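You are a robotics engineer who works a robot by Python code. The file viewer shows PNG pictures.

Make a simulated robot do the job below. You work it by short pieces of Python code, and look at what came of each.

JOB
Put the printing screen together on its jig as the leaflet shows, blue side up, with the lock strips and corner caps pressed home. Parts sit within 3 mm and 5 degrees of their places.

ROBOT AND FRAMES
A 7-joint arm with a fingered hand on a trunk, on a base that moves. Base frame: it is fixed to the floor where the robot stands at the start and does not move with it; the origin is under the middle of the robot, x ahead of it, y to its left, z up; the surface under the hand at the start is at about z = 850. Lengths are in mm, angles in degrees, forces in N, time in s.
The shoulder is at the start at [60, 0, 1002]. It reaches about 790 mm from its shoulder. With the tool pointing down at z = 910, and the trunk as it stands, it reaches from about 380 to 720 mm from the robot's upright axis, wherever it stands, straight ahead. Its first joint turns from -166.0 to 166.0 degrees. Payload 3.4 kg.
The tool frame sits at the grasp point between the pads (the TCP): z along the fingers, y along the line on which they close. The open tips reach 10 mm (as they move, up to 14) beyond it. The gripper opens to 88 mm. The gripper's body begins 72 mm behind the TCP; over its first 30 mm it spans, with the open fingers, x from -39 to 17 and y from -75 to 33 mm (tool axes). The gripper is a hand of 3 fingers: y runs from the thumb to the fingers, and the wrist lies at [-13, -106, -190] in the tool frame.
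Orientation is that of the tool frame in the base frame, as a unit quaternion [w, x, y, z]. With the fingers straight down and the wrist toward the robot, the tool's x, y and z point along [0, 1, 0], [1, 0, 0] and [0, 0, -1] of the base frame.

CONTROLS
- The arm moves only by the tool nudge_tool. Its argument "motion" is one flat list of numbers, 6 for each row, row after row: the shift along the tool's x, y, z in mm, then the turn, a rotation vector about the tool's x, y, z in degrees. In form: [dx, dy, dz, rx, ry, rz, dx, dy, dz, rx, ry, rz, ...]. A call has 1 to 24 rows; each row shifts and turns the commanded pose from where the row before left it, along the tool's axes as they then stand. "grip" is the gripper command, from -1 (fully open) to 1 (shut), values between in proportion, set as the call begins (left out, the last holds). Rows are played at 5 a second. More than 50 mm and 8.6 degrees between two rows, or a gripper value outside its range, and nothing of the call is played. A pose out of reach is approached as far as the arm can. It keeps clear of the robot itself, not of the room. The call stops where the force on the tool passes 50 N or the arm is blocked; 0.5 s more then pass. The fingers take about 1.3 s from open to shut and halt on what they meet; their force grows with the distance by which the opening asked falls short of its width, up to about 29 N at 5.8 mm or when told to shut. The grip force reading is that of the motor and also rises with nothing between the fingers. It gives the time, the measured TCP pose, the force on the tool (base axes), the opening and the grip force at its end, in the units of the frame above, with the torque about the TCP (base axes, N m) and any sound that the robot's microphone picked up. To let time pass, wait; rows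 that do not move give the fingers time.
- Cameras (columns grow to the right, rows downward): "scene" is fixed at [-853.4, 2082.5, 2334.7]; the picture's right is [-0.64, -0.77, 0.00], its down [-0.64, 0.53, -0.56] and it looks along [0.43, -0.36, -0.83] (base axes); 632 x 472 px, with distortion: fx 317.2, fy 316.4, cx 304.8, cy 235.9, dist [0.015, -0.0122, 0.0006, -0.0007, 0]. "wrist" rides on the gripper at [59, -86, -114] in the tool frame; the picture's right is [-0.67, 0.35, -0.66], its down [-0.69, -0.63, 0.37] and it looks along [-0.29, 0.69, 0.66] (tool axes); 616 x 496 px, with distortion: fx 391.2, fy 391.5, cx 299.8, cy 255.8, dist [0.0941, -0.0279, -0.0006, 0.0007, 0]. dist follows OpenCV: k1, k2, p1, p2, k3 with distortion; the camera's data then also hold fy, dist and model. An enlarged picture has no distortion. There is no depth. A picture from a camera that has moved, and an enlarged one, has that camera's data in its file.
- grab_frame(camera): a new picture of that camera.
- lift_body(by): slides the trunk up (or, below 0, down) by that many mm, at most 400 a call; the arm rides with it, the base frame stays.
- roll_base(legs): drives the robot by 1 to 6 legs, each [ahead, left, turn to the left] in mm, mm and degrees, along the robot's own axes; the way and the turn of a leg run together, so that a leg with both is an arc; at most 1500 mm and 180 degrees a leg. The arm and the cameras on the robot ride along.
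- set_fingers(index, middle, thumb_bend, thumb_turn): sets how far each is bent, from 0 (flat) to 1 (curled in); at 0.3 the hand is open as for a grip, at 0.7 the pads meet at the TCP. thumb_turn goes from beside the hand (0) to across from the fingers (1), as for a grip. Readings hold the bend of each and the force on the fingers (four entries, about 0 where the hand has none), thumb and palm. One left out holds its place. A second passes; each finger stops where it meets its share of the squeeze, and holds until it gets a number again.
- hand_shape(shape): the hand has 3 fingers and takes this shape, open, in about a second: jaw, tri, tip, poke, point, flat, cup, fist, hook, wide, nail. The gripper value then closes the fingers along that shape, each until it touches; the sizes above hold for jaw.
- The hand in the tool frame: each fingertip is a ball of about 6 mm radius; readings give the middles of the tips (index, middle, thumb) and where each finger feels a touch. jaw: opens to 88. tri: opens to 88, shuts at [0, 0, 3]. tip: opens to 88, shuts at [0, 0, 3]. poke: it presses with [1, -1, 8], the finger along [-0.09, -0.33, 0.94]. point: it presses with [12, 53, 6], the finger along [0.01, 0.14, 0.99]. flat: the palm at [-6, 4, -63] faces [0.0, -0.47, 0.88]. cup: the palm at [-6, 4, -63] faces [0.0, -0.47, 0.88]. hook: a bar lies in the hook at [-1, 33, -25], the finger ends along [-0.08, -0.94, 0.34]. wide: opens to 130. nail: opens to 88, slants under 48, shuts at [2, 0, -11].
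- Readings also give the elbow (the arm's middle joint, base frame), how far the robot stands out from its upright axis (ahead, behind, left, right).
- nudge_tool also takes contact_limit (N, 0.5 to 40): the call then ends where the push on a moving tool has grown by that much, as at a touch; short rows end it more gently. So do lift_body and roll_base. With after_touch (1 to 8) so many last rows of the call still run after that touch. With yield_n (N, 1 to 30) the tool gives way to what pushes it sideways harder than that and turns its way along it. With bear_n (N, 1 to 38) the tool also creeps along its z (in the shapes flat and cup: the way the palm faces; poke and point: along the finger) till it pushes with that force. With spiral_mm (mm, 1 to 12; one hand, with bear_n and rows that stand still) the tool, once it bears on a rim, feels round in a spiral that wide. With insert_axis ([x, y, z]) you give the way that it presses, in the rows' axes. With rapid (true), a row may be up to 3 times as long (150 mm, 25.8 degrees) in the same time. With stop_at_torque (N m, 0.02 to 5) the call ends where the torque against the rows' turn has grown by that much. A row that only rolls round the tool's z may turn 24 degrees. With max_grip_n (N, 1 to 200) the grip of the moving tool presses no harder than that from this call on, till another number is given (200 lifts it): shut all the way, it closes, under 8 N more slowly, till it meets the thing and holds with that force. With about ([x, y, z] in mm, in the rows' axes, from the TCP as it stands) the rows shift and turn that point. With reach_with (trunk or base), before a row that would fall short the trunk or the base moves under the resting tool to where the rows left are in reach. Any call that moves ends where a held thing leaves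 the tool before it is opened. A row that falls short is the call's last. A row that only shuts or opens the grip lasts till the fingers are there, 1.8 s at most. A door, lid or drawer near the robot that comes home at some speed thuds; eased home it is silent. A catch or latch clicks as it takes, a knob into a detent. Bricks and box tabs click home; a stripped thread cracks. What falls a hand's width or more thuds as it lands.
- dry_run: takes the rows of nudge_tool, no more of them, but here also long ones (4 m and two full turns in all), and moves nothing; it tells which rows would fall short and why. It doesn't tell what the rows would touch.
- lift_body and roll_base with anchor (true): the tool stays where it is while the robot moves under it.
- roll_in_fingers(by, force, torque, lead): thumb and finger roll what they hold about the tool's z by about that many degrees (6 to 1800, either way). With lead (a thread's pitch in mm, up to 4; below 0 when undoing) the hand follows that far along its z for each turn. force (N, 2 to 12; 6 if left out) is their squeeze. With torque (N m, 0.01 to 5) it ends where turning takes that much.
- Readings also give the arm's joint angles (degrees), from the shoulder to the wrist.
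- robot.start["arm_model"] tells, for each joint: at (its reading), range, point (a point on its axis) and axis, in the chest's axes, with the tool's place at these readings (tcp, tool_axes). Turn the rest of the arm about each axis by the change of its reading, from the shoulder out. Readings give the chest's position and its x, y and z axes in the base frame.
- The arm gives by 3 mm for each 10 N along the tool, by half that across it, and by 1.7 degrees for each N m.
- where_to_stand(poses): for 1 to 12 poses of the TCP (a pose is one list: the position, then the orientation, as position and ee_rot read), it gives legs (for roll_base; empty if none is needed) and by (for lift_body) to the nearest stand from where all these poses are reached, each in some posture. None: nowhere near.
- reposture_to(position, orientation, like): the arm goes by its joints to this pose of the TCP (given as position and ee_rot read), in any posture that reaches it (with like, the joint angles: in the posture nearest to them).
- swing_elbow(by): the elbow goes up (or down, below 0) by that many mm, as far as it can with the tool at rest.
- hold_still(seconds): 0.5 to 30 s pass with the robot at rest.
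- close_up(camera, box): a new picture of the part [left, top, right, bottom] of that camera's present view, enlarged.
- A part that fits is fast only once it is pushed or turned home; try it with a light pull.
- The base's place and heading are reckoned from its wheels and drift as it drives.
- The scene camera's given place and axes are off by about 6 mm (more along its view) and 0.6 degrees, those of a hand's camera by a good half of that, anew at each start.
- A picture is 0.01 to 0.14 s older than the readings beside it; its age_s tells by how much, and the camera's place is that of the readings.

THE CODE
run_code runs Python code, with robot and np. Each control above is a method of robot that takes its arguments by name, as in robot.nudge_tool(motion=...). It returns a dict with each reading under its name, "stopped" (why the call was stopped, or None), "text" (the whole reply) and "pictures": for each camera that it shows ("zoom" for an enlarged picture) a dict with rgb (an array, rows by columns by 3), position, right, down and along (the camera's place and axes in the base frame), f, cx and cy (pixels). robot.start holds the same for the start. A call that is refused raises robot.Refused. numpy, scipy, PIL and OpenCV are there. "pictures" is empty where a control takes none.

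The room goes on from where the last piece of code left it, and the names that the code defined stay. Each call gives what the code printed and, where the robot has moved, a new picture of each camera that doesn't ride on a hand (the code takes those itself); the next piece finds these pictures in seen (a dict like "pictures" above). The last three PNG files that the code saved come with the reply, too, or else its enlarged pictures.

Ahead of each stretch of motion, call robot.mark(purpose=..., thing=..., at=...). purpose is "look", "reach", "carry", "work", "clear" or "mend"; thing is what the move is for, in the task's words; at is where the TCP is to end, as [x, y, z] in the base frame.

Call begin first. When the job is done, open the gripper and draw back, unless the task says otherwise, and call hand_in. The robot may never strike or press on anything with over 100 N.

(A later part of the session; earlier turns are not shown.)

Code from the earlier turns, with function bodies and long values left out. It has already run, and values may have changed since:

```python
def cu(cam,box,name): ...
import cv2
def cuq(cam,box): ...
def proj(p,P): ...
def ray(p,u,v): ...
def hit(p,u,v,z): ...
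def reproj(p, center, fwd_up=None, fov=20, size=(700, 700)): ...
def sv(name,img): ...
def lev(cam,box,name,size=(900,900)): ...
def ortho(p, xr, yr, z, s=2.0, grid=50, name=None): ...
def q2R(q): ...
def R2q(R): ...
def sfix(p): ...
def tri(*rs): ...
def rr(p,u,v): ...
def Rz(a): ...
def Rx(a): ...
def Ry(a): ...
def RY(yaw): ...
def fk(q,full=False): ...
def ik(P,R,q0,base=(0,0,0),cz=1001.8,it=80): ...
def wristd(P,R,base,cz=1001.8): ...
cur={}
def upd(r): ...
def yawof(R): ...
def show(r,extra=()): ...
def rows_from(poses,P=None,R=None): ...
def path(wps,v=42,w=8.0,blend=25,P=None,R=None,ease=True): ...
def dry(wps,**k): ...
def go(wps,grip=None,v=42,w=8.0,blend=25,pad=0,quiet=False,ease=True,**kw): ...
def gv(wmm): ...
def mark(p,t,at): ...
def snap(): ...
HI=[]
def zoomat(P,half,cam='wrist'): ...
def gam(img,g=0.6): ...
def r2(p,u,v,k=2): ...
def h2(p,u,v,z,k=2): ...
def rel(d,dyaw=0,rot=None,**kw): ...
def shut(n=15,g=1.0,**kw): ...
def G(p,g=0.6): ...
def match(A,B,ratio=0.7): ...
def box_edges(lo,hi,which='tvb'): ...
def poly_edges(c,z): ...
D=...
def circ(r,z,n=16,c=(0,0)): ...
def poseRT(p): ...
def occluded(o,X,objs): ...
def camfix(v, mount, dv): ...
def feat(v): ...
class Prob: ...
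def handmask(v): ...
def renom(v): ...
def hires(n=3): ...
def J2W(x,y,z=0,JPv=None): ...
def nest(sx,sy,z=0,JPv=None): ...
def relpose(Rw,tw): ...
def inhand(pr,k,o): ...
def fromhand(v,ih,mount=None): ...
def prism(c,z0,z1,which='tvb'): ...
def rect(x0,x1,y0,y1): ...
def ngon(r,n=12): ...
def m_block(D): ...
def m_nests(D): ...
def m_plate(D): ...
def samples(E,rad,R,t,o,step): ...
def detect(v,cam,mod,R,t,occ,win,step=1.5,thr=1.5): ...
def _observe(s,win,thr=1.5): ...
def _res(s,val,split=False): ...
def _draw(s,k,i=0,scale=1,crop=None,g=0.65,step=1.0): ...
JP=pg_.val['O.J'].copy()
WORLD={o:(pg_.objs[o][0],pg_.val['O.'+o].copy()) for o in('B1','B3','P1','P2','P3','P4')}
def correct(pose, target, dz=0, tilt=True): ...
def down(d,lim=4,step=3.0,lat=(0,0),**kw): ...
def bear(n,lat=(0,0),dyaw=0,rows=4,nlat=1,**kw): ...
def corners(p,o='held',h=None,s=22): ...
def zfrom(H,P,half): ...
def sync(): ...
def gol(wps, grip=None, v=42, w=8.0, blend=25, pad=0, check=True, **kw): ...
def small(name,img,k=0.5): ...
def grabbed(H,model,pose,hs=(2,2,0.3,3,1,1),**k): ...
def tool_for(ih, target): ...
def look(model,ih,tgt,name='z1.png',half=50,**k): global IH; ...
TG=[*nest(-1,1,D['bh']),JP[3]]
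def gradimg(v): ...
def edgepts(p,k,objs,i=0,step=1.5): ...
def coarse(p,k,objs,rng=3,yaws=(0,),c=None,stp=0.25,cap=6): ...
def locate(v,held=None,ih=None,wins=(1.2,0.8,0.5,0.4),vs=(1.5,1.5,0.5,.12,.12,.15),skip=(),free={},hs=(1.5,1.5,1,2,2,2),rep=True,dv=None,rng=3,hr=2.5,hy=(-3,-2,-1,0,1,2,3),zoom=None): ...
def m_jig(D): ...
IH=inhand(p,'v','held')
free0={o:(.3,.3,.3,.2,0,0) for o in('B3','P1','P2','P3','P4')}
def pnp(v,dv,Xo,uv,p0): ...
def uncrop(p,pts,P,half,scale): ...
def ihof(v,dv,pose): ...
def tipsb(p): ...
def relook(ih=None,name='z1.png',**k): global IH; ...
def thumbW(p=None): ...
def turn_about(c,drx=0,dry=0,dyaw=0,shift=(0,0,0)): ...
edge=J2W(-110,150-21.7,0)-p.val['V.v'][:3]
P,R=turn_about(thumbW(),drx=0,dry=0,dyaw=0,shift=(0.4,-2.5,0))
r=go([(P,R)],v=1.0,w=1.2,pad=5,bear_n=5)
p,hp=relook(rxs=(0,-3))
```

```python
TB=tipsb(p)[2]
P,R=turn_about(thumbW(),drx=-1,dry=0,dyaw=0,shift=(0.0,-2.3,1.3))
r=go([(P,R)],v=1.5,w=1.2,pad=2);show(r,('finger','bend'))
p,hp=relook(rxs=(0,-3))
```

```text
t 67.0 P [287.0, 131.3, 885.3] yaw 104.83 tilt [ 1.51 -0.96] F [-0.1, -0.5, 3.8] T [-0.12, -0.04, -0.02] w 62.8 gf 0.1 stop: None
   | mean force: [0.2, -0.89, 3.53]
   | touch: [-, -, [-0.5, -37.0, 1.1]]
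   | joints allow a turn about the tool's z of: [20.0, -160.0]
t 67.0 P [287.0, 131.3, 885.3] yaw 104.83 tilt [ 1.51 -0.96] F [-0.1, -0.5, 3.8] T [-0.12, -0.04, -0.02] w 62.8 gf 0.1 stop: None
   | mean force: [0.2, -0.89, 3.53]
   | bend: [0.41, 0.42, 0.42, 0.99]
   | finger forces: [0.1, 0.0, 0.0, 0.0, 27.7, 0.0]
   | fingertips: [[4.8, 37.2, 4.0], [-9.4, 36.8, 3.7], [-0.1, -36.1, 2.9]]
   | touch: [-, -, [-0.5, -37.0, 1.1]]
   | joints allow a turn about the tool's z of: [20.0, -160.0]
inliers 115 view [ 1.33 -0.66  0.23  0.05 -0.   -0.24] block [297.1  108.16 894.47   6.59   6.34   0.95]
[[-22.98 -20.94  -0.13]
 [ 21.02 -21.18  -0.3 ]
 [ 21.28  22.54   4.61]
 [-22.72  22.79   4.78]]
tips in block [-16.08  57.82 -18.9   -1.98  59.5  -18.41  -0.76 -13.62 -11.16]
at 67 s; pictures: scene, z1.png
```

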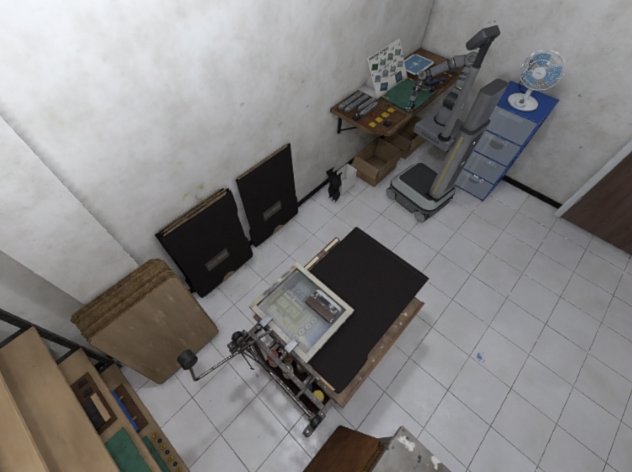

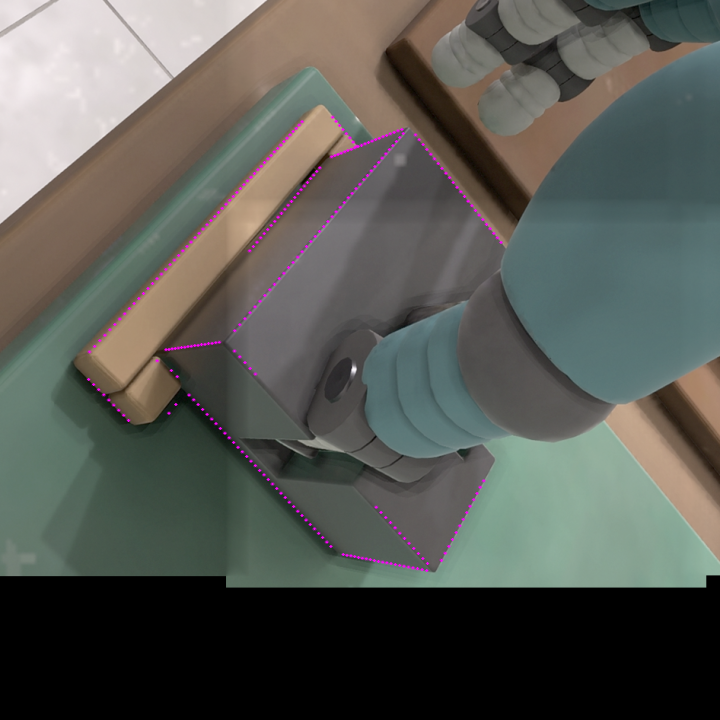

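```python
TB=tipsb(p)[2]
P,R=correct(hp,TG,dz=2.0);P=P+Rz(JP[3])@[0,-0.6,1.0];print(P-cur['P'])
r=go([(P,R)],v=1.5,w=1.6,pad=2);show(r,('finger','bend'))
p,hp=relook(rxs=(0,3))
```

```text
[ 0.66  0.17 -1.75]
t 69.3 P [289.2, 130.8, 883.5] yaw 105.15 tilt [-4.22 -2.18] F [0.0, 3.3, -1.9] T [0.06, 0.06, -0.06] w 64.8 gf 0.1 stop: None
   | mean force: [-0.18, 1.88, -1.17]
   | touch: [-, -, [-0.1, -38.8, 2.5]]
   | joints allow a turn about the tool's z of: [20.0, -160.0]
t 69.3 P [289.2, 130.8, 883.5] yaw 105.15 tilt [-4.22 -2.18] F [0.0, 3.3, -1.9] T [0.06, 0.06, -0.06] w 64.8 gf 0.1 stop: None
   | mean force: [-0.18, 1.88, -1.17]
   | bend: [0.41, 0.42, 0.41, 0.99]
   | finger forces: [0.0, 0.1, 0.0, 0.0, 30.8, 0.0]
   | fingertips: [[4.8, 37.2, 4.0], [-9.4, 36.8, 3.7], [-0.3, -37.2, 2.7]]
   | touch: [-, -, [-0.1, -38.8, 2.5]]
   | joints allow a turn about the tool's z of: [20.0, -160.0]
inliers 139 view [-0.15  0.43  0.26  0.01 -0.01 -0.23] block [297.56 109.09 895.21   7.25   1.82  -0.41]
[[-21.81 -22.41   1.92]
 [ 22.18 -22.17   2.41]
 [ 21.93  21.81   3.75]
 [-22.07  21.57   3.26]]
tips in block [-15.6   58.19 -20.15  -1.48  59.81 -19.77  -0.3  -14.19 -10.69]
at 69 s; pictures: scene, z1.png
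```

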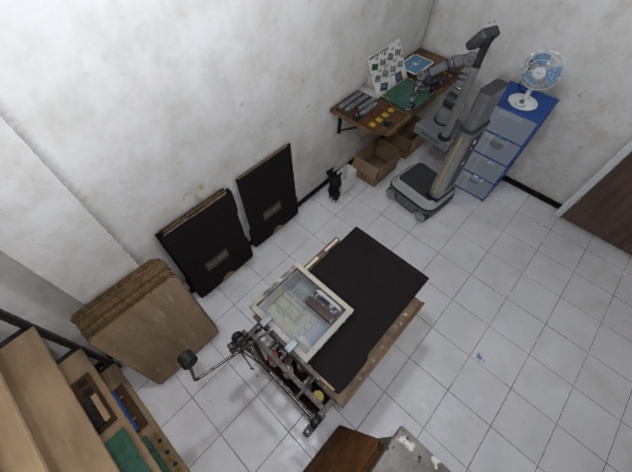

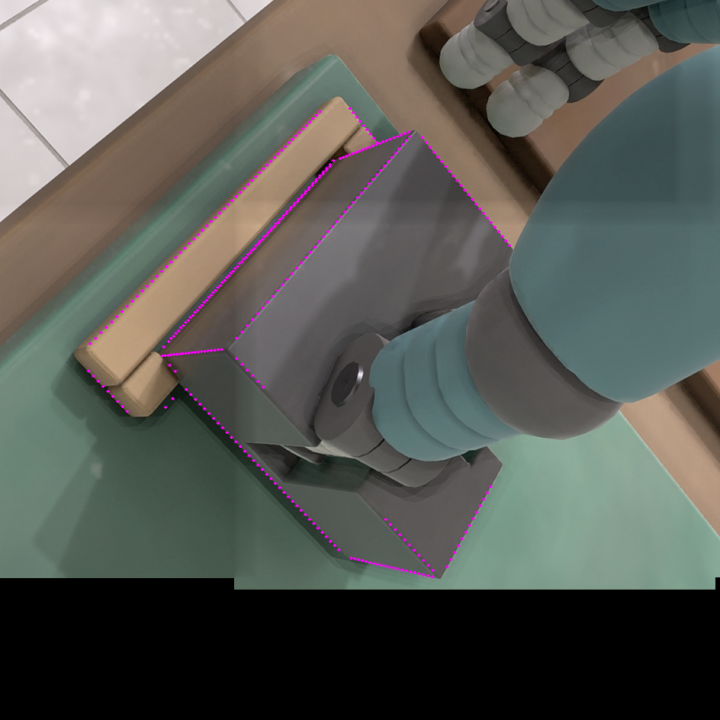

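```python
TB=tipsb(p)[2]
P,R=turn_about(thumbW(),drx=-2,dry=0,dyaw=0,shift=(0,0.9,-4.2))
r=go([(P,R)],v=1.2,w=1.0,pad=3,bear_n=4);show(r,('finger',))
p,hp=relook(rxs=(0,3))
```

```text
t 71.2 P [288.9, 132.7, 879.6] yaw 105.29 tilt [-6.52 -2.26] F [-0.8, 5.0, 3.5] T [-0.12, -0.04, -0.01] w 64.1 gf 0.1 stop: None
   | mean force: [-0.85, 4.91, 3.92]
   | touch: [-, -, [-0.3, -40.2, 2.8]]
   | joints allow a turn about the tool's z of: [20.0, -160.0]
t 71.2 P [288.9, 132.7, 879.6] yaw 105.29 tilt [-6.52 -2.26] F [-0.8, 5.0, 3.5] T [-0.12, -0.04, -0.01] w 64.1 gf 0.1 stop: None
   | mean force: [-0.85, 4.91, 3.92]
   | finger forces: [0.1, 0.0, 0.1, 0.0, 34.0, 0.1]
   | fingertips: [[4.8, 37.2, 4.0], [-9.4, 36.8, 3.7], [0.0, -38.2, 2.7]]
   | touch: [-, -, [-0.3, -40.2, 2.8]]
   | joints allow a turn about the tool's z of: [20.0, -160.0]
inliers 114 view [ 0.   -0.06  0.23 -0.   -0.02 -0.17] block [298.   109.68 892.46   6.85  -0.44   1.08]
[[-22.2  -22.61   0.63]
 [ 21.79 -22.67  -0.23]
 [ 21.84  21.33  -0.47]
 [-22.15  21.38   0.39]]
tips in block [-15.94  59.35 -21.1   -1.86  61.09 -20.36  -0.45 -13.89 -10.82]
at 71 s; pictures: scene, z1.png
```

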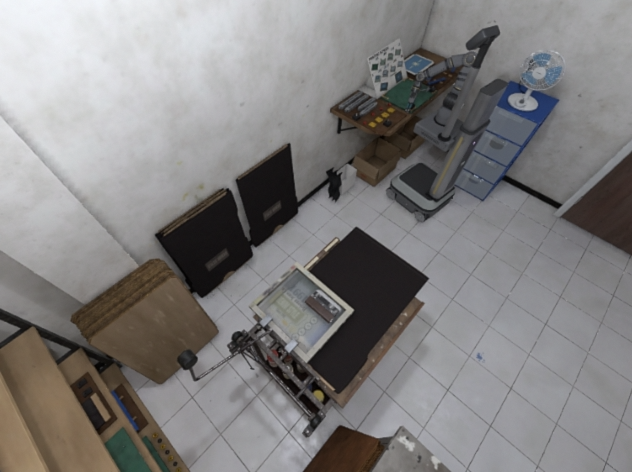

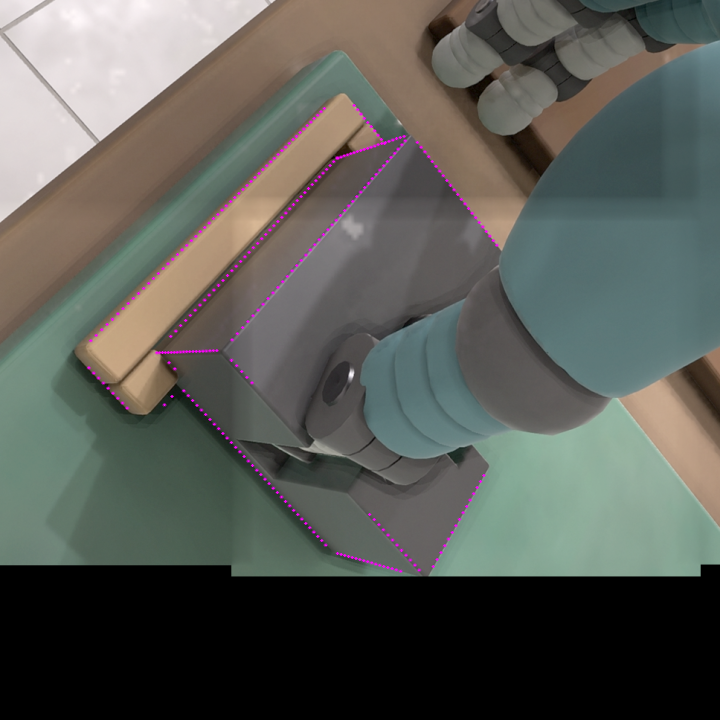

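```python
TB=tipsb(p)[2]
P,R=turn_about(thumbW(),drx=0,dry=1.5,dyaw=-2,shift=(-0.3,8.5,0))
r=go([(P,R)],v=2.0,w=1.2,pad=2,bear_n=4);show(r,('finger',))
P,R=turn_about(thumbW(),drx=7,dry=0,dyaw=0,shift=(0,4.0,0))
r=go([(P,R)],v=2.0,w=1.5,pad=3,bear_n=4,grip=gv(71));show(r,('finger','bend'))
p,hp=relook(rxs=(-7,-4))
```

```text
t 73.5 P [289.4, 138.0, 877.7] yaw 103.61 tilt [-6.69 -1.03] F [-0.5, -6.8, 4.6] T [-0.05, -0.11, -0.09] w 64.6 gf 0.0 stop: None
   | mean force: [-0.67, -5.15, 5.21]
   | touch: [-, -, [1.8, -43.3, 0.5]]
   | joints allow a turn about the tool's z of: [20.0, -160.0]
t 73.5 P [289.4, 138.0, 877.7] yaw 103.61 tilt [-6.69 -1.03] F [-0.5, -6.8, 4.6] T [-0.05, -0.11, -0.09] w 64.6 gf 0.0 stop: None
   | mean force: [-0.67, -5.15, 5.21]
   | finger forces: [0.1, 0.0, 0.0, 0.0, 29.0, 0.0]
   | fingertips: [[4.8, 37.2, 4.0], [-9.4, 36.8, 3.7], [1.3, -42.3, 2.1]]
   | touch: [-, -, [1.8, -43.3, 0.5]]
   | joints allow a turn about the tool's z of: [20.0, -160.0]
t 76.0 P [287.6, 141.6, 882.3] yaw 103.33 tilt [-0.28  0.43] F [-0.6, -11.5, 2.7] T [-0.15, -0.03, -0.14] w 72.2 gf 0.1 stop: None
   | mean force: [-1.29, -10.13, 5.14]
   | touch: [-, -, [1.1, -44.4, 0.1]]
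   | joints allow a turn about the tool's z of: [20.0, -160.0]
t 76.0 P [287.6, 141.6, 882.3] yaw 103.33 tilt [-0.28  0.43] F [-0.6, -11.5, 2.7] T [-0.15, -0.03, -0.14] w 72.2 gf 0.1 stop: None
   | mean force: [-1.29, -10.13, 5.14]
   | bend: [0.37, 0.38, 0.37, 0.98]
   | finger forces: [0.1, 0.1, 0.0, 0.0, 20.5, 0.1]
   | fingertips: [[4.1, 41.4, 3.2], [-10.0, 41.8, 2.8], [1.2, -44.0, 2.0]]
   | touch: [-, -, [1.1, -44.4, 0.1]]
   | joints allow a turn about the tool's z of: [20.0, -160.0]
inliers 101 view [ 1.39 -0.98  0.35  0.05 -0.03 -0.24] block [297.47 110.92 892.05   6.54  -0.62   0.42]
[[-22.42 -21.31   0.07]
 [ 21.58 -21.6   -0.3 ]
 [ 21.86  22.4   -0.73]
 [-22.13  22.69  -0.36]]
tips in block [-13.93  71.22 -12.11   0.03  73.28 -11.7   -0.96 -13.25 -11.4 ]
at 76 s; pictures: scene, z1.png
```

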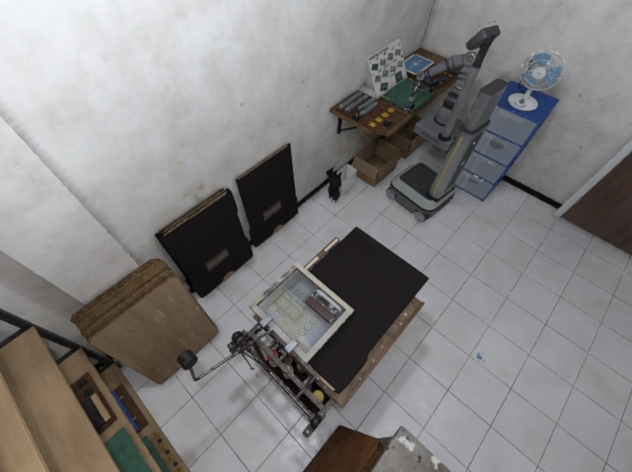

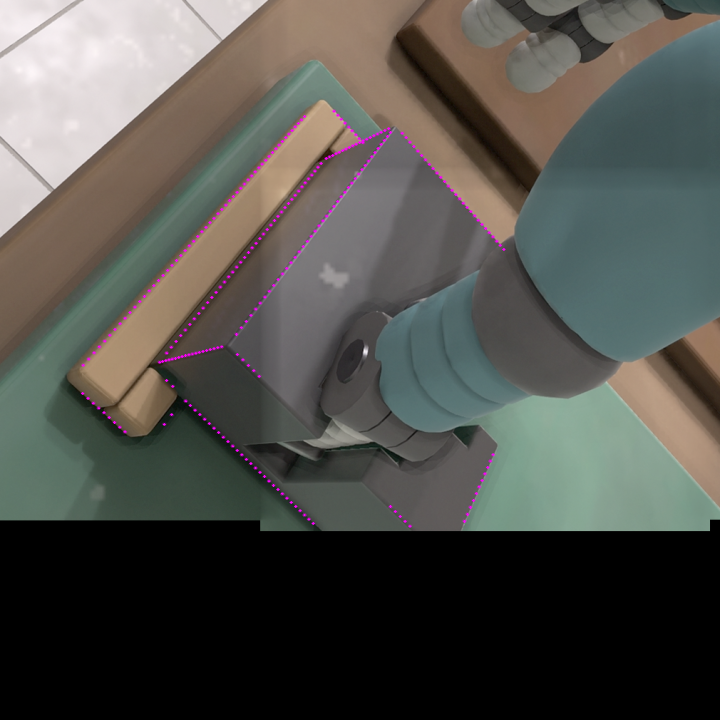

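```python
TB=tipsb(p)[2]
P,R=turn_about(thumbW(),drx=4,dry=0,dyaw=-1.5,shift=(-0.3,-1.5,0))
r=go([(P,R)],v=2.0,w=1.5,pad=1,bear_n=4);show(r,('finger',))
r=upd(robot.set_fingers(index=0.74,middle=0.74));show(r,('finger','bend'))
p,hp=relook(rxs=(-4,))
```

```text
t 77.5 P [289.9, 138.9, 885.2] yaw 101.84 tilt [3.28 0.57] F [-1.8, -8.9, 6.2] T [-0.46, 0.06, -0.17] w 72.6 gf 0.0 stop: None
   | touch: [-, -, [-1.1, -43.0, -1.8]]
   | joints allow a turn about the tool's z of: [20.0, -160.0]
t 77.5 P [289.9, 138.9, 885.2] yaw 101.84 tilt [3.28 0.57] F [-1.8, -8.9, 6.2] T [-0.46, 0.06, -0.17] w 72.6 gf 0.0 stop: None
   | finger forces: [0.0, 0.0, 0.0, 0.1, 37.2, 0.0]
   | fingertips: [[4.1, 41.4, 3.2], [-10.0, 41.8, 2.8], [0.1, -42.4, 2.9]]
   | touch: [-, -, [-1.1, -43.0, -1.8]]
   | joints allow a turn about the tool's z of: [20.0, -160.0]
t 78.7 P [289.9, 138.6, 885.0] yaw 101.72 tilt [3.28 0.57] F [-0.9, -10.2, 6.1] T [-0.42, 0.02, -0.16] w 26.5 gf 17.4 stop: None
   | mean force: [-0.96, -9.18, 5.72]
   | bend: [0.74, 0.74, 0.41, 0.99]
   | finger forces: [0.1, 0.0, 0.1, 0.0, 35.3, 0.1]
   | fingertips: [[4.3, -0.8, -1.2], [-7.8, 0.7, -3.0], [-0.3, -41.7, 2.2]]
   | touch: [-, -, [-0.4, -42.6, -2.2]]
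inliers 88 view [ 0.19  0.28  0.1   0.02 -0.01 -0.25] block [297.32 110.9  892.12   6.53  -0.54   0.26]
[[-22.51 -21.28   0.05]
 [ 21.49 -21.58  -0.2 ]
 [ 21.79  22.42  -0.59]
 [-22.21  22.72  -0.34]]
tips in block [ -8.18  27.42  -5.67   3.73  29.88  -3.68   0.12 -12.58 -11.74]
at 79 s; pictures: scene, z1.png
```

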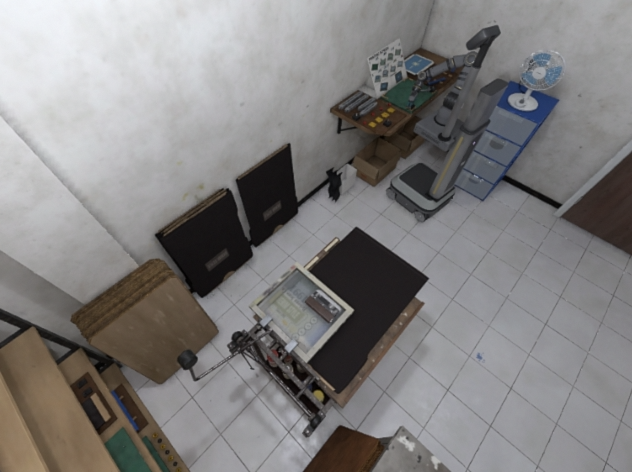

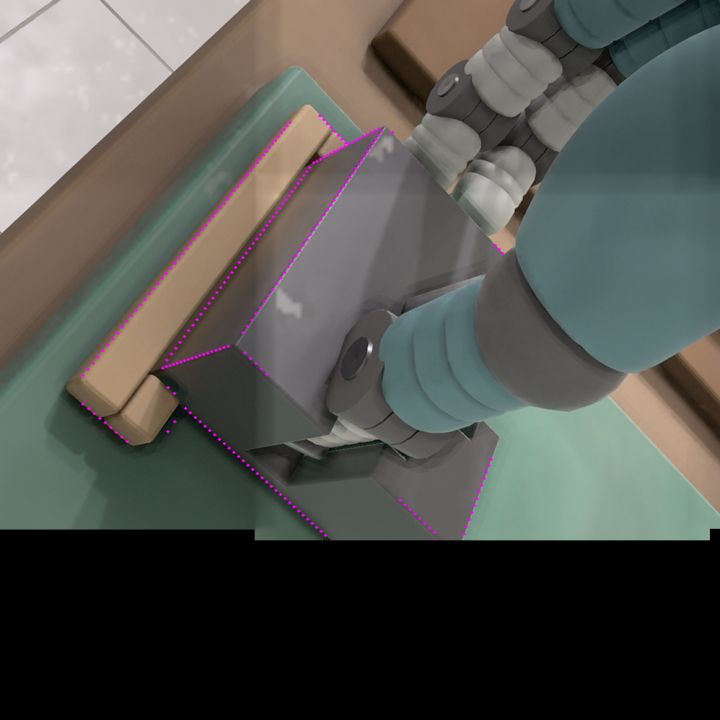

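```python
TB=tipsb(p)[2]
P,R=turn_about(thumbW(),drx=-4.5,dry=0,dyaw=-2.5,shift=(0,-8.5,0.3))
r=go([(P,R)],v=2.0,w=1.2,pad=2);show(r,('finger','bend'))
p,hp=relook(rxs=(4,))
```

```text
t 80.8 P [289.9, 134.8, 882.5] yaw 99.52 tilt [-0.49  0.3 ] F [-2.3, 2.6, 5.5] T [-0.19, 0.08, -0.07] w 23.8 gf 20.5 stop: None
   | mean force: [-2.62, 1.41, 5.18]
   | touch: [[4.6, -4.3, 0.0], [-8.0, -4.1, -3.5], [-1.5, -38.7, -1.2]]
   | joints allow a turn about the tool's z of: [20.0, -170.0]
t 80.8 P [289.9, 134.8, 882.5] yaw 99.52 tilt [-0.49  0.3 ] F [-2.3, 2.6, 5.5] T [-0.19, 0.08, -0.07] w 23.8 gf 20.5 stop: None
   | mean force: [-2.62, 1.41, 5.18]
   | bend: [0.73, 0.74, 0.45, 1.0]
   | finger forces: [8.6, 4.3, 0.0, 0.0, 28.5, 0.0]
   | fingertips: [[4.2, -0.4, 0.3], [-9.5, -0.5, -2.6], [-0.8, -37.9, 2.9]]
   | touch: [[4.6, -4.3, 0.0], [-8.0, -4.1, -3.5], [-1.5, -38.7, -1.2]]
   | joints allow a turn about the tool's z of: [20.0, -170.0]
inliers 95 view [ 0.99 -0.27  0.18  0.03  0.03 -0.2 ] block [297.37 110.72 891.97   6.66  -0.31   0.25]
[[-22.42 -21.42  -0.2 ]
 [ 21.58 -21.62  -0.42]
 [ 21.78  22.38  -0.63]
 [-22.22  22.58  -0.41]]
tips in block [ -7.8   23.84  -9.48   5.89  24.43  -6.6   -0.94 -13.38 -11.98]
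at 81 s; pictures: scene, z1.png
```

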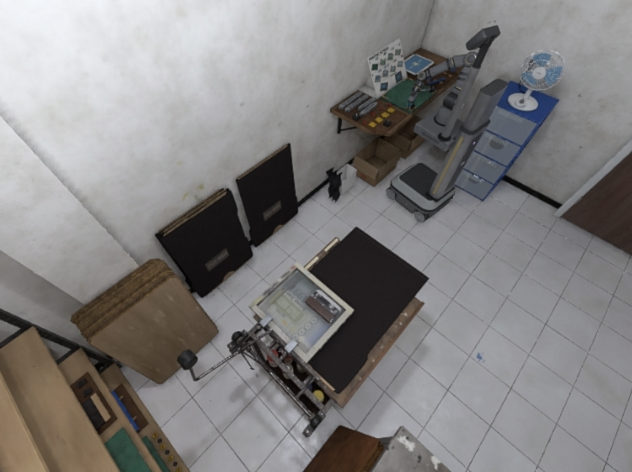

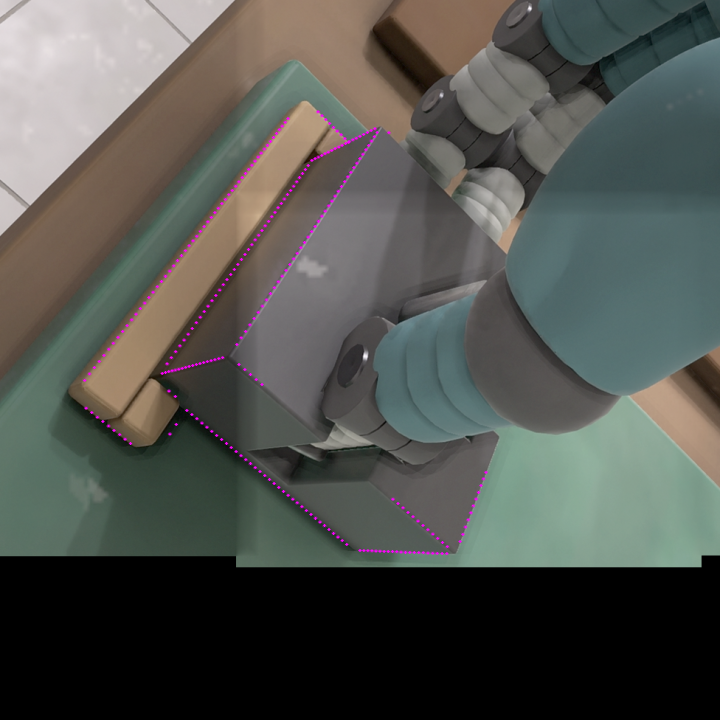

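```python
TB=tipsb(p)[2]
P,R=turn_about(thumbW(),drx=-0.7,dry=0,dyaw=0,shift=(-0.5,-7.0,0))
r=go([(P,R)],v=2.0,w=1.2,pad=2);show(r,('finger','bend'))
p,hp=relook(rxs=(0,))
```

```text
t 82.4 P [291.7, 132.4, 882.5] yaw 99.52 tilt [-1.16  0.13] F [-0.7, 15.4, 5.3] T [-0.17, 0.02, -0.11] w 23.8 gf 24.8 stop: None
   | mean force: [-0.39, 14.01, 5.48]
   | touch: [[7.2, -2.2, 0.1], [-10.9, -2.2, -0.4], [-1.8, -37.2, -1.3]]
   | joints allow a turn about the tool's z of: [20.0, -170.0]
t 82.4 P [291.7, 132.4, 882.5] yaw 99.52 tilt [-1.16  0.13] F [-0.7, 15.4, 5.3] T [-0.17, 0.02, -0.11] w 23.8 gf 24.8 stop: None
   | mean force: [-0.39, 14.01, 5.48]
   | bend: [0.73, 0.73, 0.46, 1.0]
   | finger forces: [14.9, 8.5, 0.0, 0.0, 26.8, 0.0]
   | fingertips: [[7.1, 0.3, -1.4], [-8.7, 2.0, -2.0], [-0.7, -37.6, 3.1]]
   | touch: [[7.2, -2.2, 0.1], [-10.9, -2.2, -0.4], [-1.8, -37.2, -1.3]]
   | joints allow a turn about the tool's z of: [20.0, -170.0]
inliers 89 view [ 0.22 -0.24  0.28  0.07  0.03 -0.33] block [297.6  109.28 892.48   6.75   0.93   0.42]
[[-22.35 -22.38  -0.16]
 [ 21.65 -22.51  -0.4 ]
 [ 21.79  21.48   0.35]
 [-22.21  21.62   0.59]]
tips in block [-10.    23.23  -8.71   5.7   25.72  -8.19  -0.38 -14.38 -11.83]
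at 82 s; pictures: scene, z1.png
```

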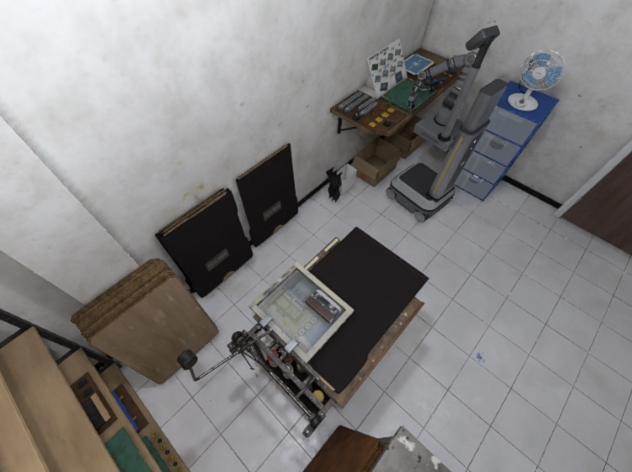

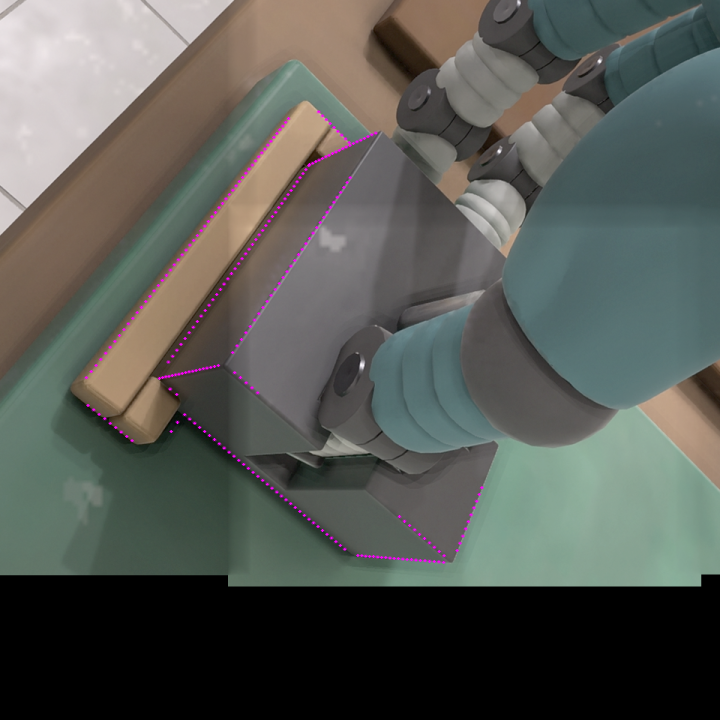

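```python
r=upd(robot.set_fingers(thumb_bend=0.28));show(r,('finger','bend'))
H=hires();sv('z1.png',cv2.resize(gam(H['rgb'],.65)[500:1488,300:1500],None,fx=0.7,fy=0.7,interpolation=cv2.INTER_AREA))
```

```text
t 83.4 P [288.5, 134.2, 883.3] yaw 99.41 tilt [-1.07  0.49] F [-7.8, 23.4, 3.9] T [0.03, 0.05, -0.17] w 24.7 gf 40.0 stop: None
   | mean force: [-3.0, 20.51, 5.31]
   | bend: [0.74, 0.75, 0.33, 0.99]
   | finger forces: [6.4, 5.2, 0.0, 0.0, 68.4, 0.0]
   | fingertips: [[2.7, -3.1, -1.2], [-10.0, -1.8, -4.6], [-2.8, -42.3, 3.6]]
   | touch: [[4.1, -6.3, -1.2], [-11.1, -7.5, -0.7], [-2.4, -43.7, 3.4]]
at 83 s; pictures: scene, z1.png
```

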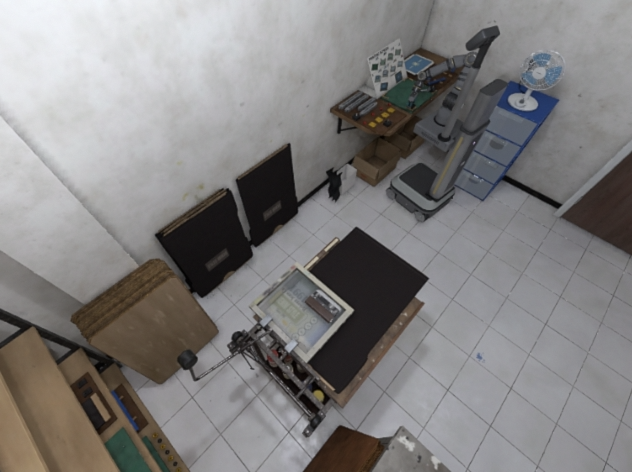

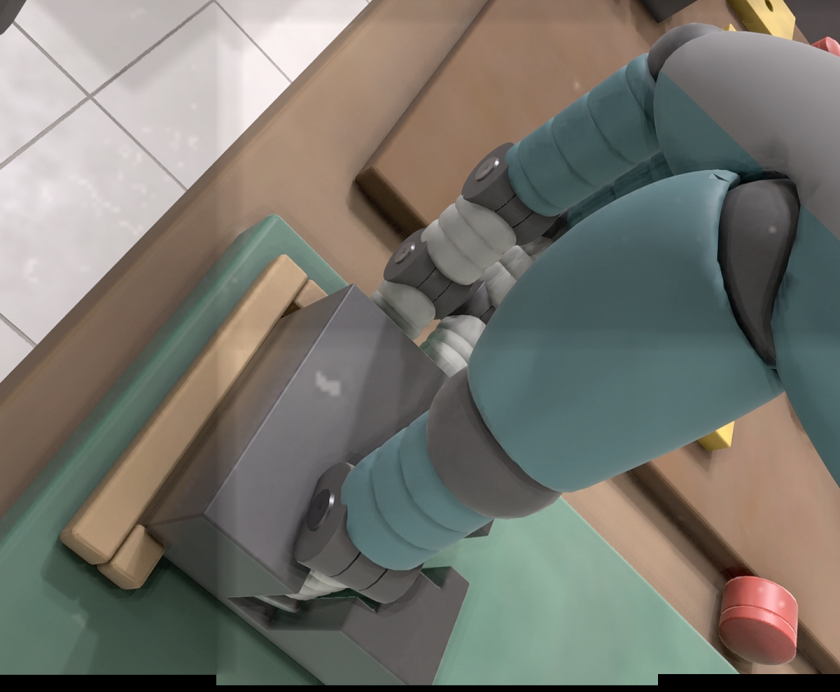

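```python
r=upd(robot.set_fingers(thumb_bend=0.39));show(r,('finger','bend'))
p,hp=relook(rxs=(0,3))
```

```text
t 84.9 P [291.9, 132.3, 882.6] yaw 99.53 tilt [-0.94  0.27] F [-0.8, 16.5, 2.9] T [-0.08, 0.1, -0.07] w 23.0 gf 14.9 stop: None
   | mean force: [-2.82, 14.22, 5.06]
   | bend: [0.73, 0.74, 0.46, 1.0]
   | finger forces: [12.2, 4.0, 0.1, 0.1, 13.8, 0.0]
   | fingertips: [[7.5, -1.2, 0.0], [-8.6, -0.9, -3.8], [-0.2, -38.3, 2.2]]
   | touch: [[7.1, -3.9, 0.9], [-6.6, -5.6, -2.3], [-0.8, -42.3, -1.7]]
inliers 90 view [ 0.5  -0.13  0.15  0.02  0.04 -0.19] block [297.49 106.49 893.66   6.68   2.62  -0.05]
[[-22.52 -24.39   0.16]
 [ 21.48 -24.58   0.44]
 [ 21.66  19.37   2.43]
 [-22.34  19.56   2.16]]
tips in block [ -9.57  24.01 -11.87   6.54  25.33  -8.35  -0.06 -12.73 -11.95]
at 85 s; pictures: scene, z1.png
```

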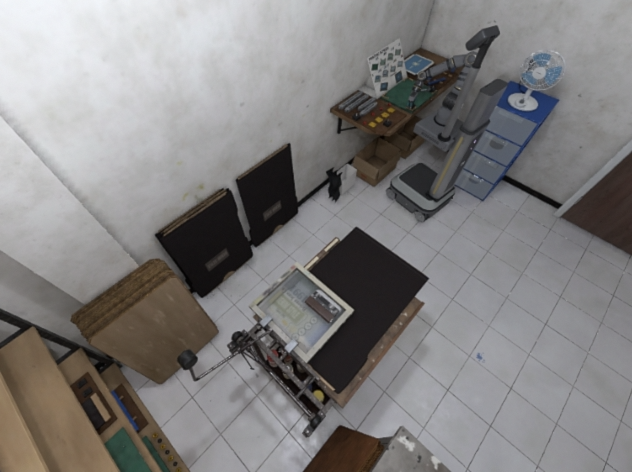

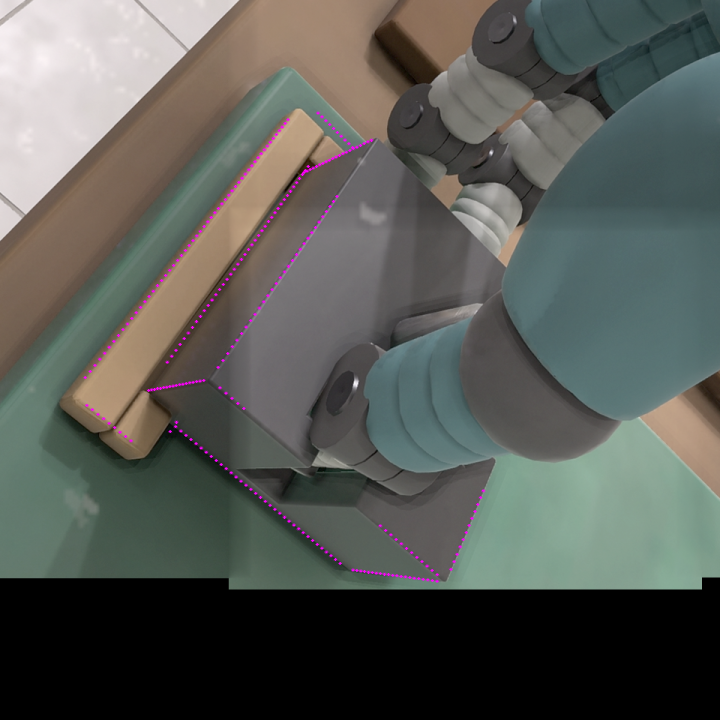

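```python
def setJ(ps):
    global JP
    JP=np.array(ps,float).copy();JP[4:]=0;WORLD['J']=(m_nests,JP)
    for k,(sx,sy,a) in SEAT.items():
        if k in WORLD:WORLD[k]=(m_block,np.r_[nest(sx,sy,D['bh']),JP[3]+a,0,0])
SEAT=dict(NR=(-1,-1,90),NL=(-1,1,0),FL=(1,1,-90),FR=(1,-1,180))
JP0=JP.copy()
fr=dict(free0,J=(3,3,0,0.5,0,0))
p=locate(HI[-1],m_block,IH,dv=[0.5,0,0.2,0,0,-0.2],rng=0.5,free=fr,hr=0,rep=False,vs=(.7,.5,.4,.1,.1,.12))
print(p.val['O.J'],p.val['V.v']);setJ(p.val['O.J']);TG=[*nest(-1,1,D['bh']),JP[3]];print(corners(p)-[-110,150,0])
def fingerW():
    t=cur['r']['touch'];ts=[np.array(a,float) for a in t[:2] if isinstance(a,(list,tuple))]
    return np.mean(ts,0)@cur['R'].T+cur['P']
print(cur['r']['touch'],fingerW())
P,R=turn_about(fingerW(),drx=-7,shift=(0,-0.3,-0.7))
r=go([(P,R)],v=2.0,w=1.4,pad=1);show(r,('finger','bend'))
free0['J']=(1,1,0,0.2,0,0)
p,hp=relook(rxs=(0,7),thumb=False)
```

```text
[424.87 -27.1  868.06   7.14   0.     0.  ] [ 0.64 -0.08  0.2   0.01  0.02 -0.17]
[[-21.7  -22.33   0.29]
 [ 22.3  -22.66   0.5 ]
 [ 22.62  21.3    2.49]
 [-21.38  21.63   2.28]]
[[7.1, -3.9, 0.9], [-6.6, -5.6, -2.3], [-0.8, -42.3, -1.7]] [292.44 127.59 883.38]
t 87.2 P [292.8, 131.7, 881.2] yaw 99.36 tilt [-7.55 -0.5 ] F [-4.0, 9.8, 0.5] T [0.11, -0.03, -0.04] w 23.0 gf 16.4 stop: None
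   | touch: [[3.5, -3.0, -1.0], [-5.8, -2.6, 2.4], [-0.9, -40.5, 1.5]]
   | joints allow a turn about the tool's z of: [20.0, -160.0]
t 87.2 P [292.8, 131.7, 881.2] yaw 99.36 tilt [-7.55 -0.5 ] F [-4.0, 9.8, 0.5] T [0.11, -0.03, -0.04] w 23.0 gf 16.4 stop: None
   | bend: [0.73, 0.73, 0.47, 1.0]
   | finger forces: [6.9, 6.3, 0.0, 0.1, 19.9, 0.0]
   | fingertips: [[3.4, 0.1, -1.5], [-7.7, 0.8, -2.3], [-1.0, -36.8, 2.0]]
   | touch: [[3.5, -3.0, -1.0], [-5.8, -2.6, 2.4], [-0.9, -40.5, 1.5]]
   | joints allow a turn about the tool's z of: [20.0, -160.0]
inliers 118 view [ 0.03 -0.93 -0.02 -0.04  0.03 -0.02] block [297.65 106.24 893.75   6.97   2.27  -0.08]
[[-21.57 -22.85   0.39]
 [ 22.43 -22.99   0.66]
 [ 22.55  20.98   2.38]
 [-21.45  21.11   2.11]]
tips in block [ -5.28  24.65 -12.     5.79  25.91 -11.56   0.63 -12.11  -9.28]
at 87 s; pictures: scene, z1.png
```

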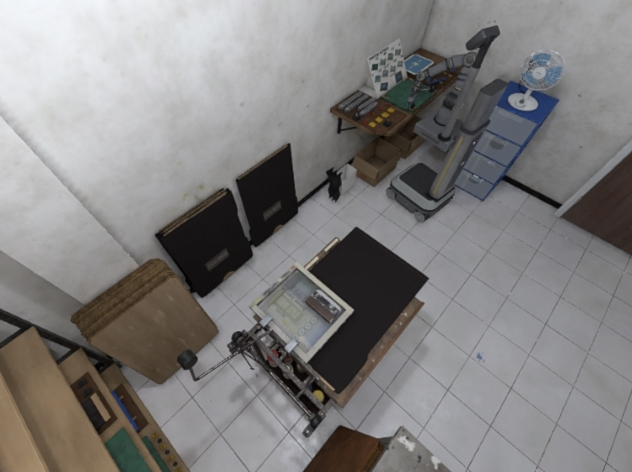

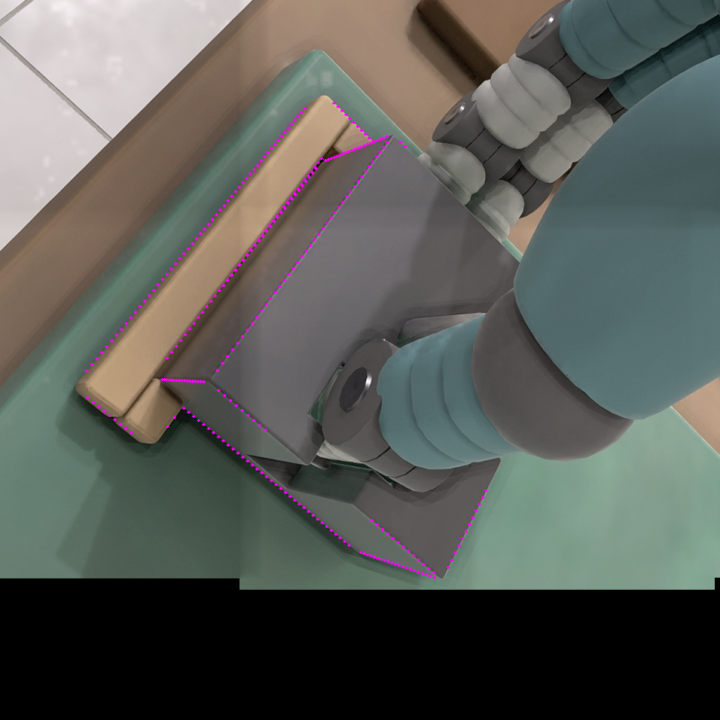

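```python
P,R=turn_about(fingerW(),drx=-9,shift=(-0.7,-2.2,0.8))
r=go([(P,R)],v=2.0,w=1.5,pad=1);show(r,('finger','bend'))
p,hp=relook(rxs=(9,5),thumb=False)
```

```text
t 89.7 P [289.7, 129.8, 879.9] yaw 99.51 tilt [-15.89  -1.78] F [-5.5, 14.0, -0.2] T [0.67, 0.05, -0.1] w 22.0 gf 50.6 stop: None
   | touch: [[3.1, -2.4, 1.6], [-5.1, -3.1, 1.2], [-2.0, -41.8, 4.5]]
   | joints allow a turn about the tool's z of: [30.0, -120.0]
t 89.7 P [289.7, 129.8, 879.9] yaw 99.51 tilt [-15.89  -1.78] F [-5.5, 14.0, -0.2] T [0.67, 0.05, -0.1] w 22.0 gf 50.6 stop: None
   | bend: [0.73, 0.74, 0.46, 1.0]
   | finger forces: [35.9, 8.0, 0.1, 0.0, 57.3, 0.0]
   | fingertips: [[1.8, -1.2, -0.6], [-7.7, 0.0, -3.0], [-0.8, -38.2, 2.2]]
   | touch: [[3.1, -2.4, 1.6], [-5.1, -3.1, 1.2], [-2.0, -41.8, 4.5]]
   | joints allow a turn about the tool's z of: [30.0, -120.0]
inliers 120 view [ 0.33  0.21  0.43  0.05  0.08 -0.02] block [295.29 106.74 896.05   6.49  -3.86  -3.97]
[[-22.73 -24.67   4.07]
 [ 21.19 -25.07   6.76]
 [ 21.79  18.8    3.48]
 [-22.13  19.2    0.79]]
tips in block [ -5.18  23.67 -12.76   4.35  25.83 -11.34  -0.35 -12.94  -8.32]
at 90 s; pictures: scene, z1.png
```

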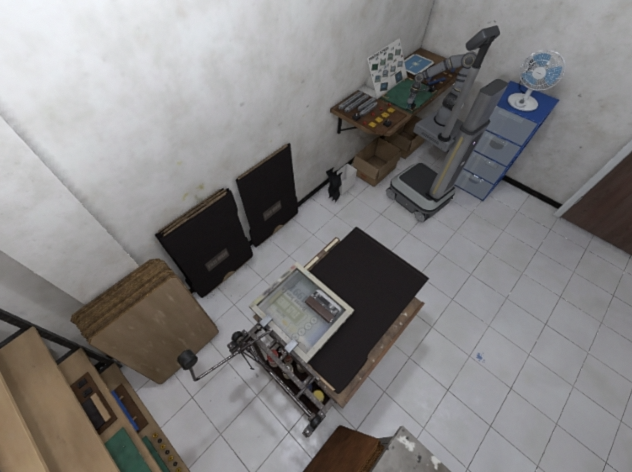

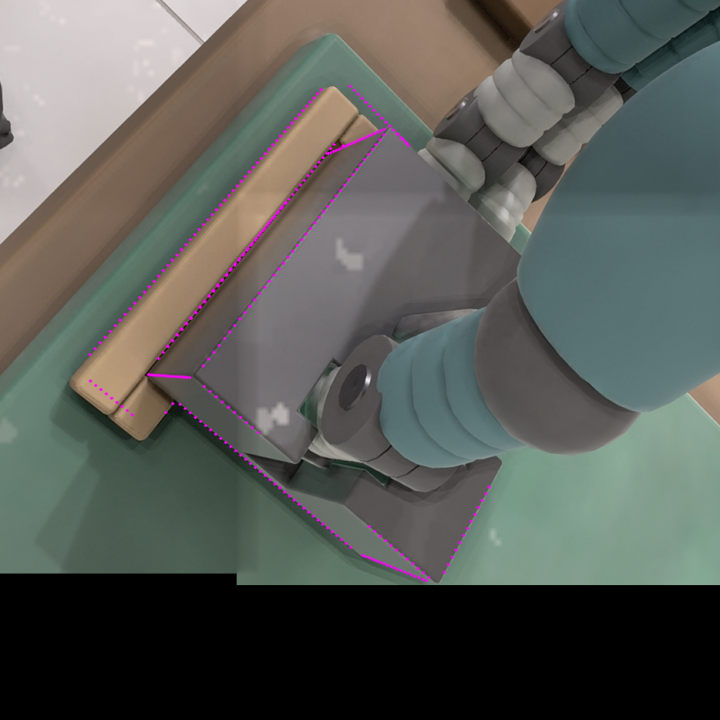

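```python
P,R=turn_about(fingerW(),drx=7,dry=1,shift=(0.7,3.5,1.0))
r=go([(P,R)],v=2.0,w=1.8,pad=1);show(r,('finger','bend'))
free0['J']=(2,2,0,0.3,0,0)
p,hp=relook(rxs=(0,-3),thumb=False);print(p.val['O.J'])
```

```text
t 91.6 P [291.4, 131.4, 882.5] yaw 99.70 tilt [-10.13  -0.05] F [-1.7, 5.9, 0.6] T [0.01, 0.03, -0.06] w 23.5 gf 16.3 stop: None
   | touch: [[7.5, -4.1, -0.7], [-8.4, -4.1, 1.0], [0.0, -41.3, 0.8]]
   | joints allow a turn about the tool's z of: [30.0, -160.0]
t 91.6 P [291.4, 131.4, 882.5] yaw 99.70 tilt [-10.13  -0.05] F [-1.7, 5.9, 0.6] T [0.01, 0.03, -0.06] w 23.5 gf 16.3 stop: None
   | bend: [0.74, 0.73, 0.46, 1.0]
   | finger forces: [5.6, 3.6, 0.1, 0.0, 22.2, 0.1]
   | fingertips: [[6.2, -0.8, -1.8], [-9.8, -0.3, -0.7], [0.4, -38.6, 2.0]]
   | touch: [[7.5, -4.1, -0.7], [-8.4, -4.1, 1.0], [0.0, -41.3, 0.8]]
   | joints allow a turn about the tool's z of: [30.0, -160.0]
inliers 122 view [ 0.95 -0.68  0.32  0.06  0.04 -0.09] block [298.22 105.95 895.38   6.3   -0.79   3.07]
[[-22.75 -24.09   4.4 ]
 [ 21.18 -24.74   2.  ]
 [ 21.82  19.25   1.65]
 [-22.11  19.9    4.06]]
tips in block [ -8.65  24.54 -10.77   7.34  25.72 -11.52  -0.87 -12.99  -7.98]
[425.62 -28.21 868.06   7.29   0.     0.  ]
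at 92 s; pictures: scene, z1.png
```

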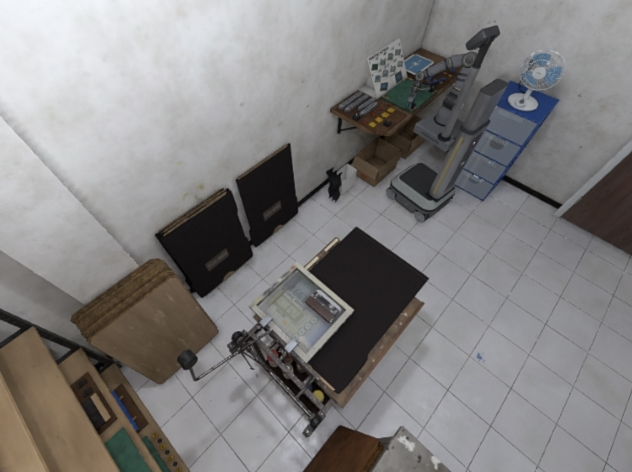

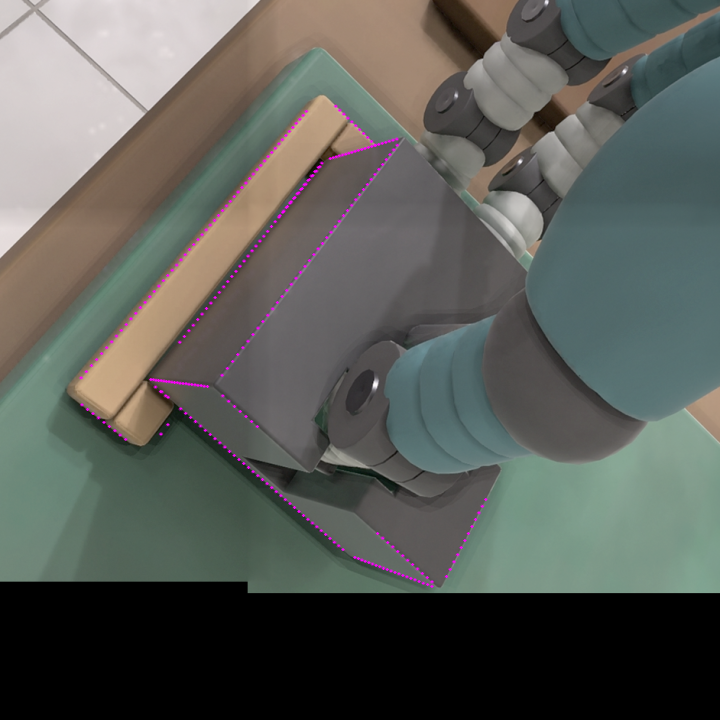

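```python
setJ(p.val['O.J']);TG=[*nest(-1,1,D['bh']),JP[3]];TB=tipsb(p)[2];print(corners(p)-[-110,150,0])
r=upd(robot.set_fingers(index=0.68,middle=0.68));show(r,('finger',))
P,R=turn_about(thumbW(),drx=0,dry=-2,dyaw=0.5,shift=(-0.3,3.0,-3.0))
r=go([(P,R)],v=1.5,w=1.5,pad=2,bear_n=2);show(r,('finger','bend'))
p,hp=relook(rxs=(0,-3),thumb=False);print(p.val['O.J'])
```

```text
[[-23.03 -22.55   4.4 ]
 [ 20.9  -23.32   2.  ]
 [ 21.64  20.67   1.65]
 [-22.28  21.44   4.06]]
t 93.1 P [294.6, 128.6, 885.3] yaw 99.67 tilt [-9.87 -0.37] F [1.9, -0.6, 9.5] T [0.02, -0.06, -0.07] w 32.5 gf 13.0 stop: None
   | mean force: [-0.21, -0.84, 8.92]
   | finger forces: [4.5, 7.3, 0.0, 0.0, 13.6, 0.0]
   | fingertips: [[8.9, 8.8, 3.5], [-8.7, 6.2, 3.7], [1.1, -38.5, 2.0]]
   | touch: [[13.9, 8.8, 9.5], [-9.1, 4.9, 9.0], [1.1, -40.2, -0.6]]
t 95.0 P [292.3, 130.4, 885.4] yaw 99.87 tilt [-9.61 -1.98] F [0.7, -0.9, 0.9] T [-0.06, 0.01, -0.01] w 32.6 gf 6.7 stop: None
   | mean force: [1.05, -2.13, 2.24]
   | touch: [-, [-15.5, 3.9, 9.9], [1.3, -42.6, -1.0]]
   | joints allow a turn about the tool's z of: [20.0, -160.0]
t 95.0 P [292.3, 130.4, 885.4] yaw 99.87 tilt [-9.61 -1.98] F [0.7, -0.9, 0.9] T [-0.06, 0.01, -0.01] w 32.6 gf 6.7 stop: None
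   | mean force: [1.05, -2.13, 2.24]
   | bend: [0.7, 0.68, 0.45, 0.99]
   | finger forces: [0.0, 0.7, 0.0, 0.1, 13.2, 0.0]
   | fingertips: [[8.6, 7.3, 2.2], [-11.6, 6.8, 3.5], [0.9, -38.6, 1.8]]
   | touch: [-, [-15.5, 3.9, 9.9], [1.3, -42.6, -1.0]]
   | joints allow a turn about the tool's z of: [20.0, -160.0]
inliers 140 view [ 0.76  0.79  0.2   0.    0.06 -0.05] block [296.67 105.84 898.31  11.92  -2.18   1.59]
[[-21.82 -25.19   7.41]
 [ 22.01 -21.66   5.87]
 [ 18.43  22.17   4.49]
 [-25.4   18.64   6.02]]
tips in block [ -6.09  33.15 -15.36  14.1   31.76 -15.78  -0.28 -12.49  -8.32]
[426.02 -28.48 868.06   7.38   0.     0.  ]
at 95 s; pictures: scene, z1.png
```

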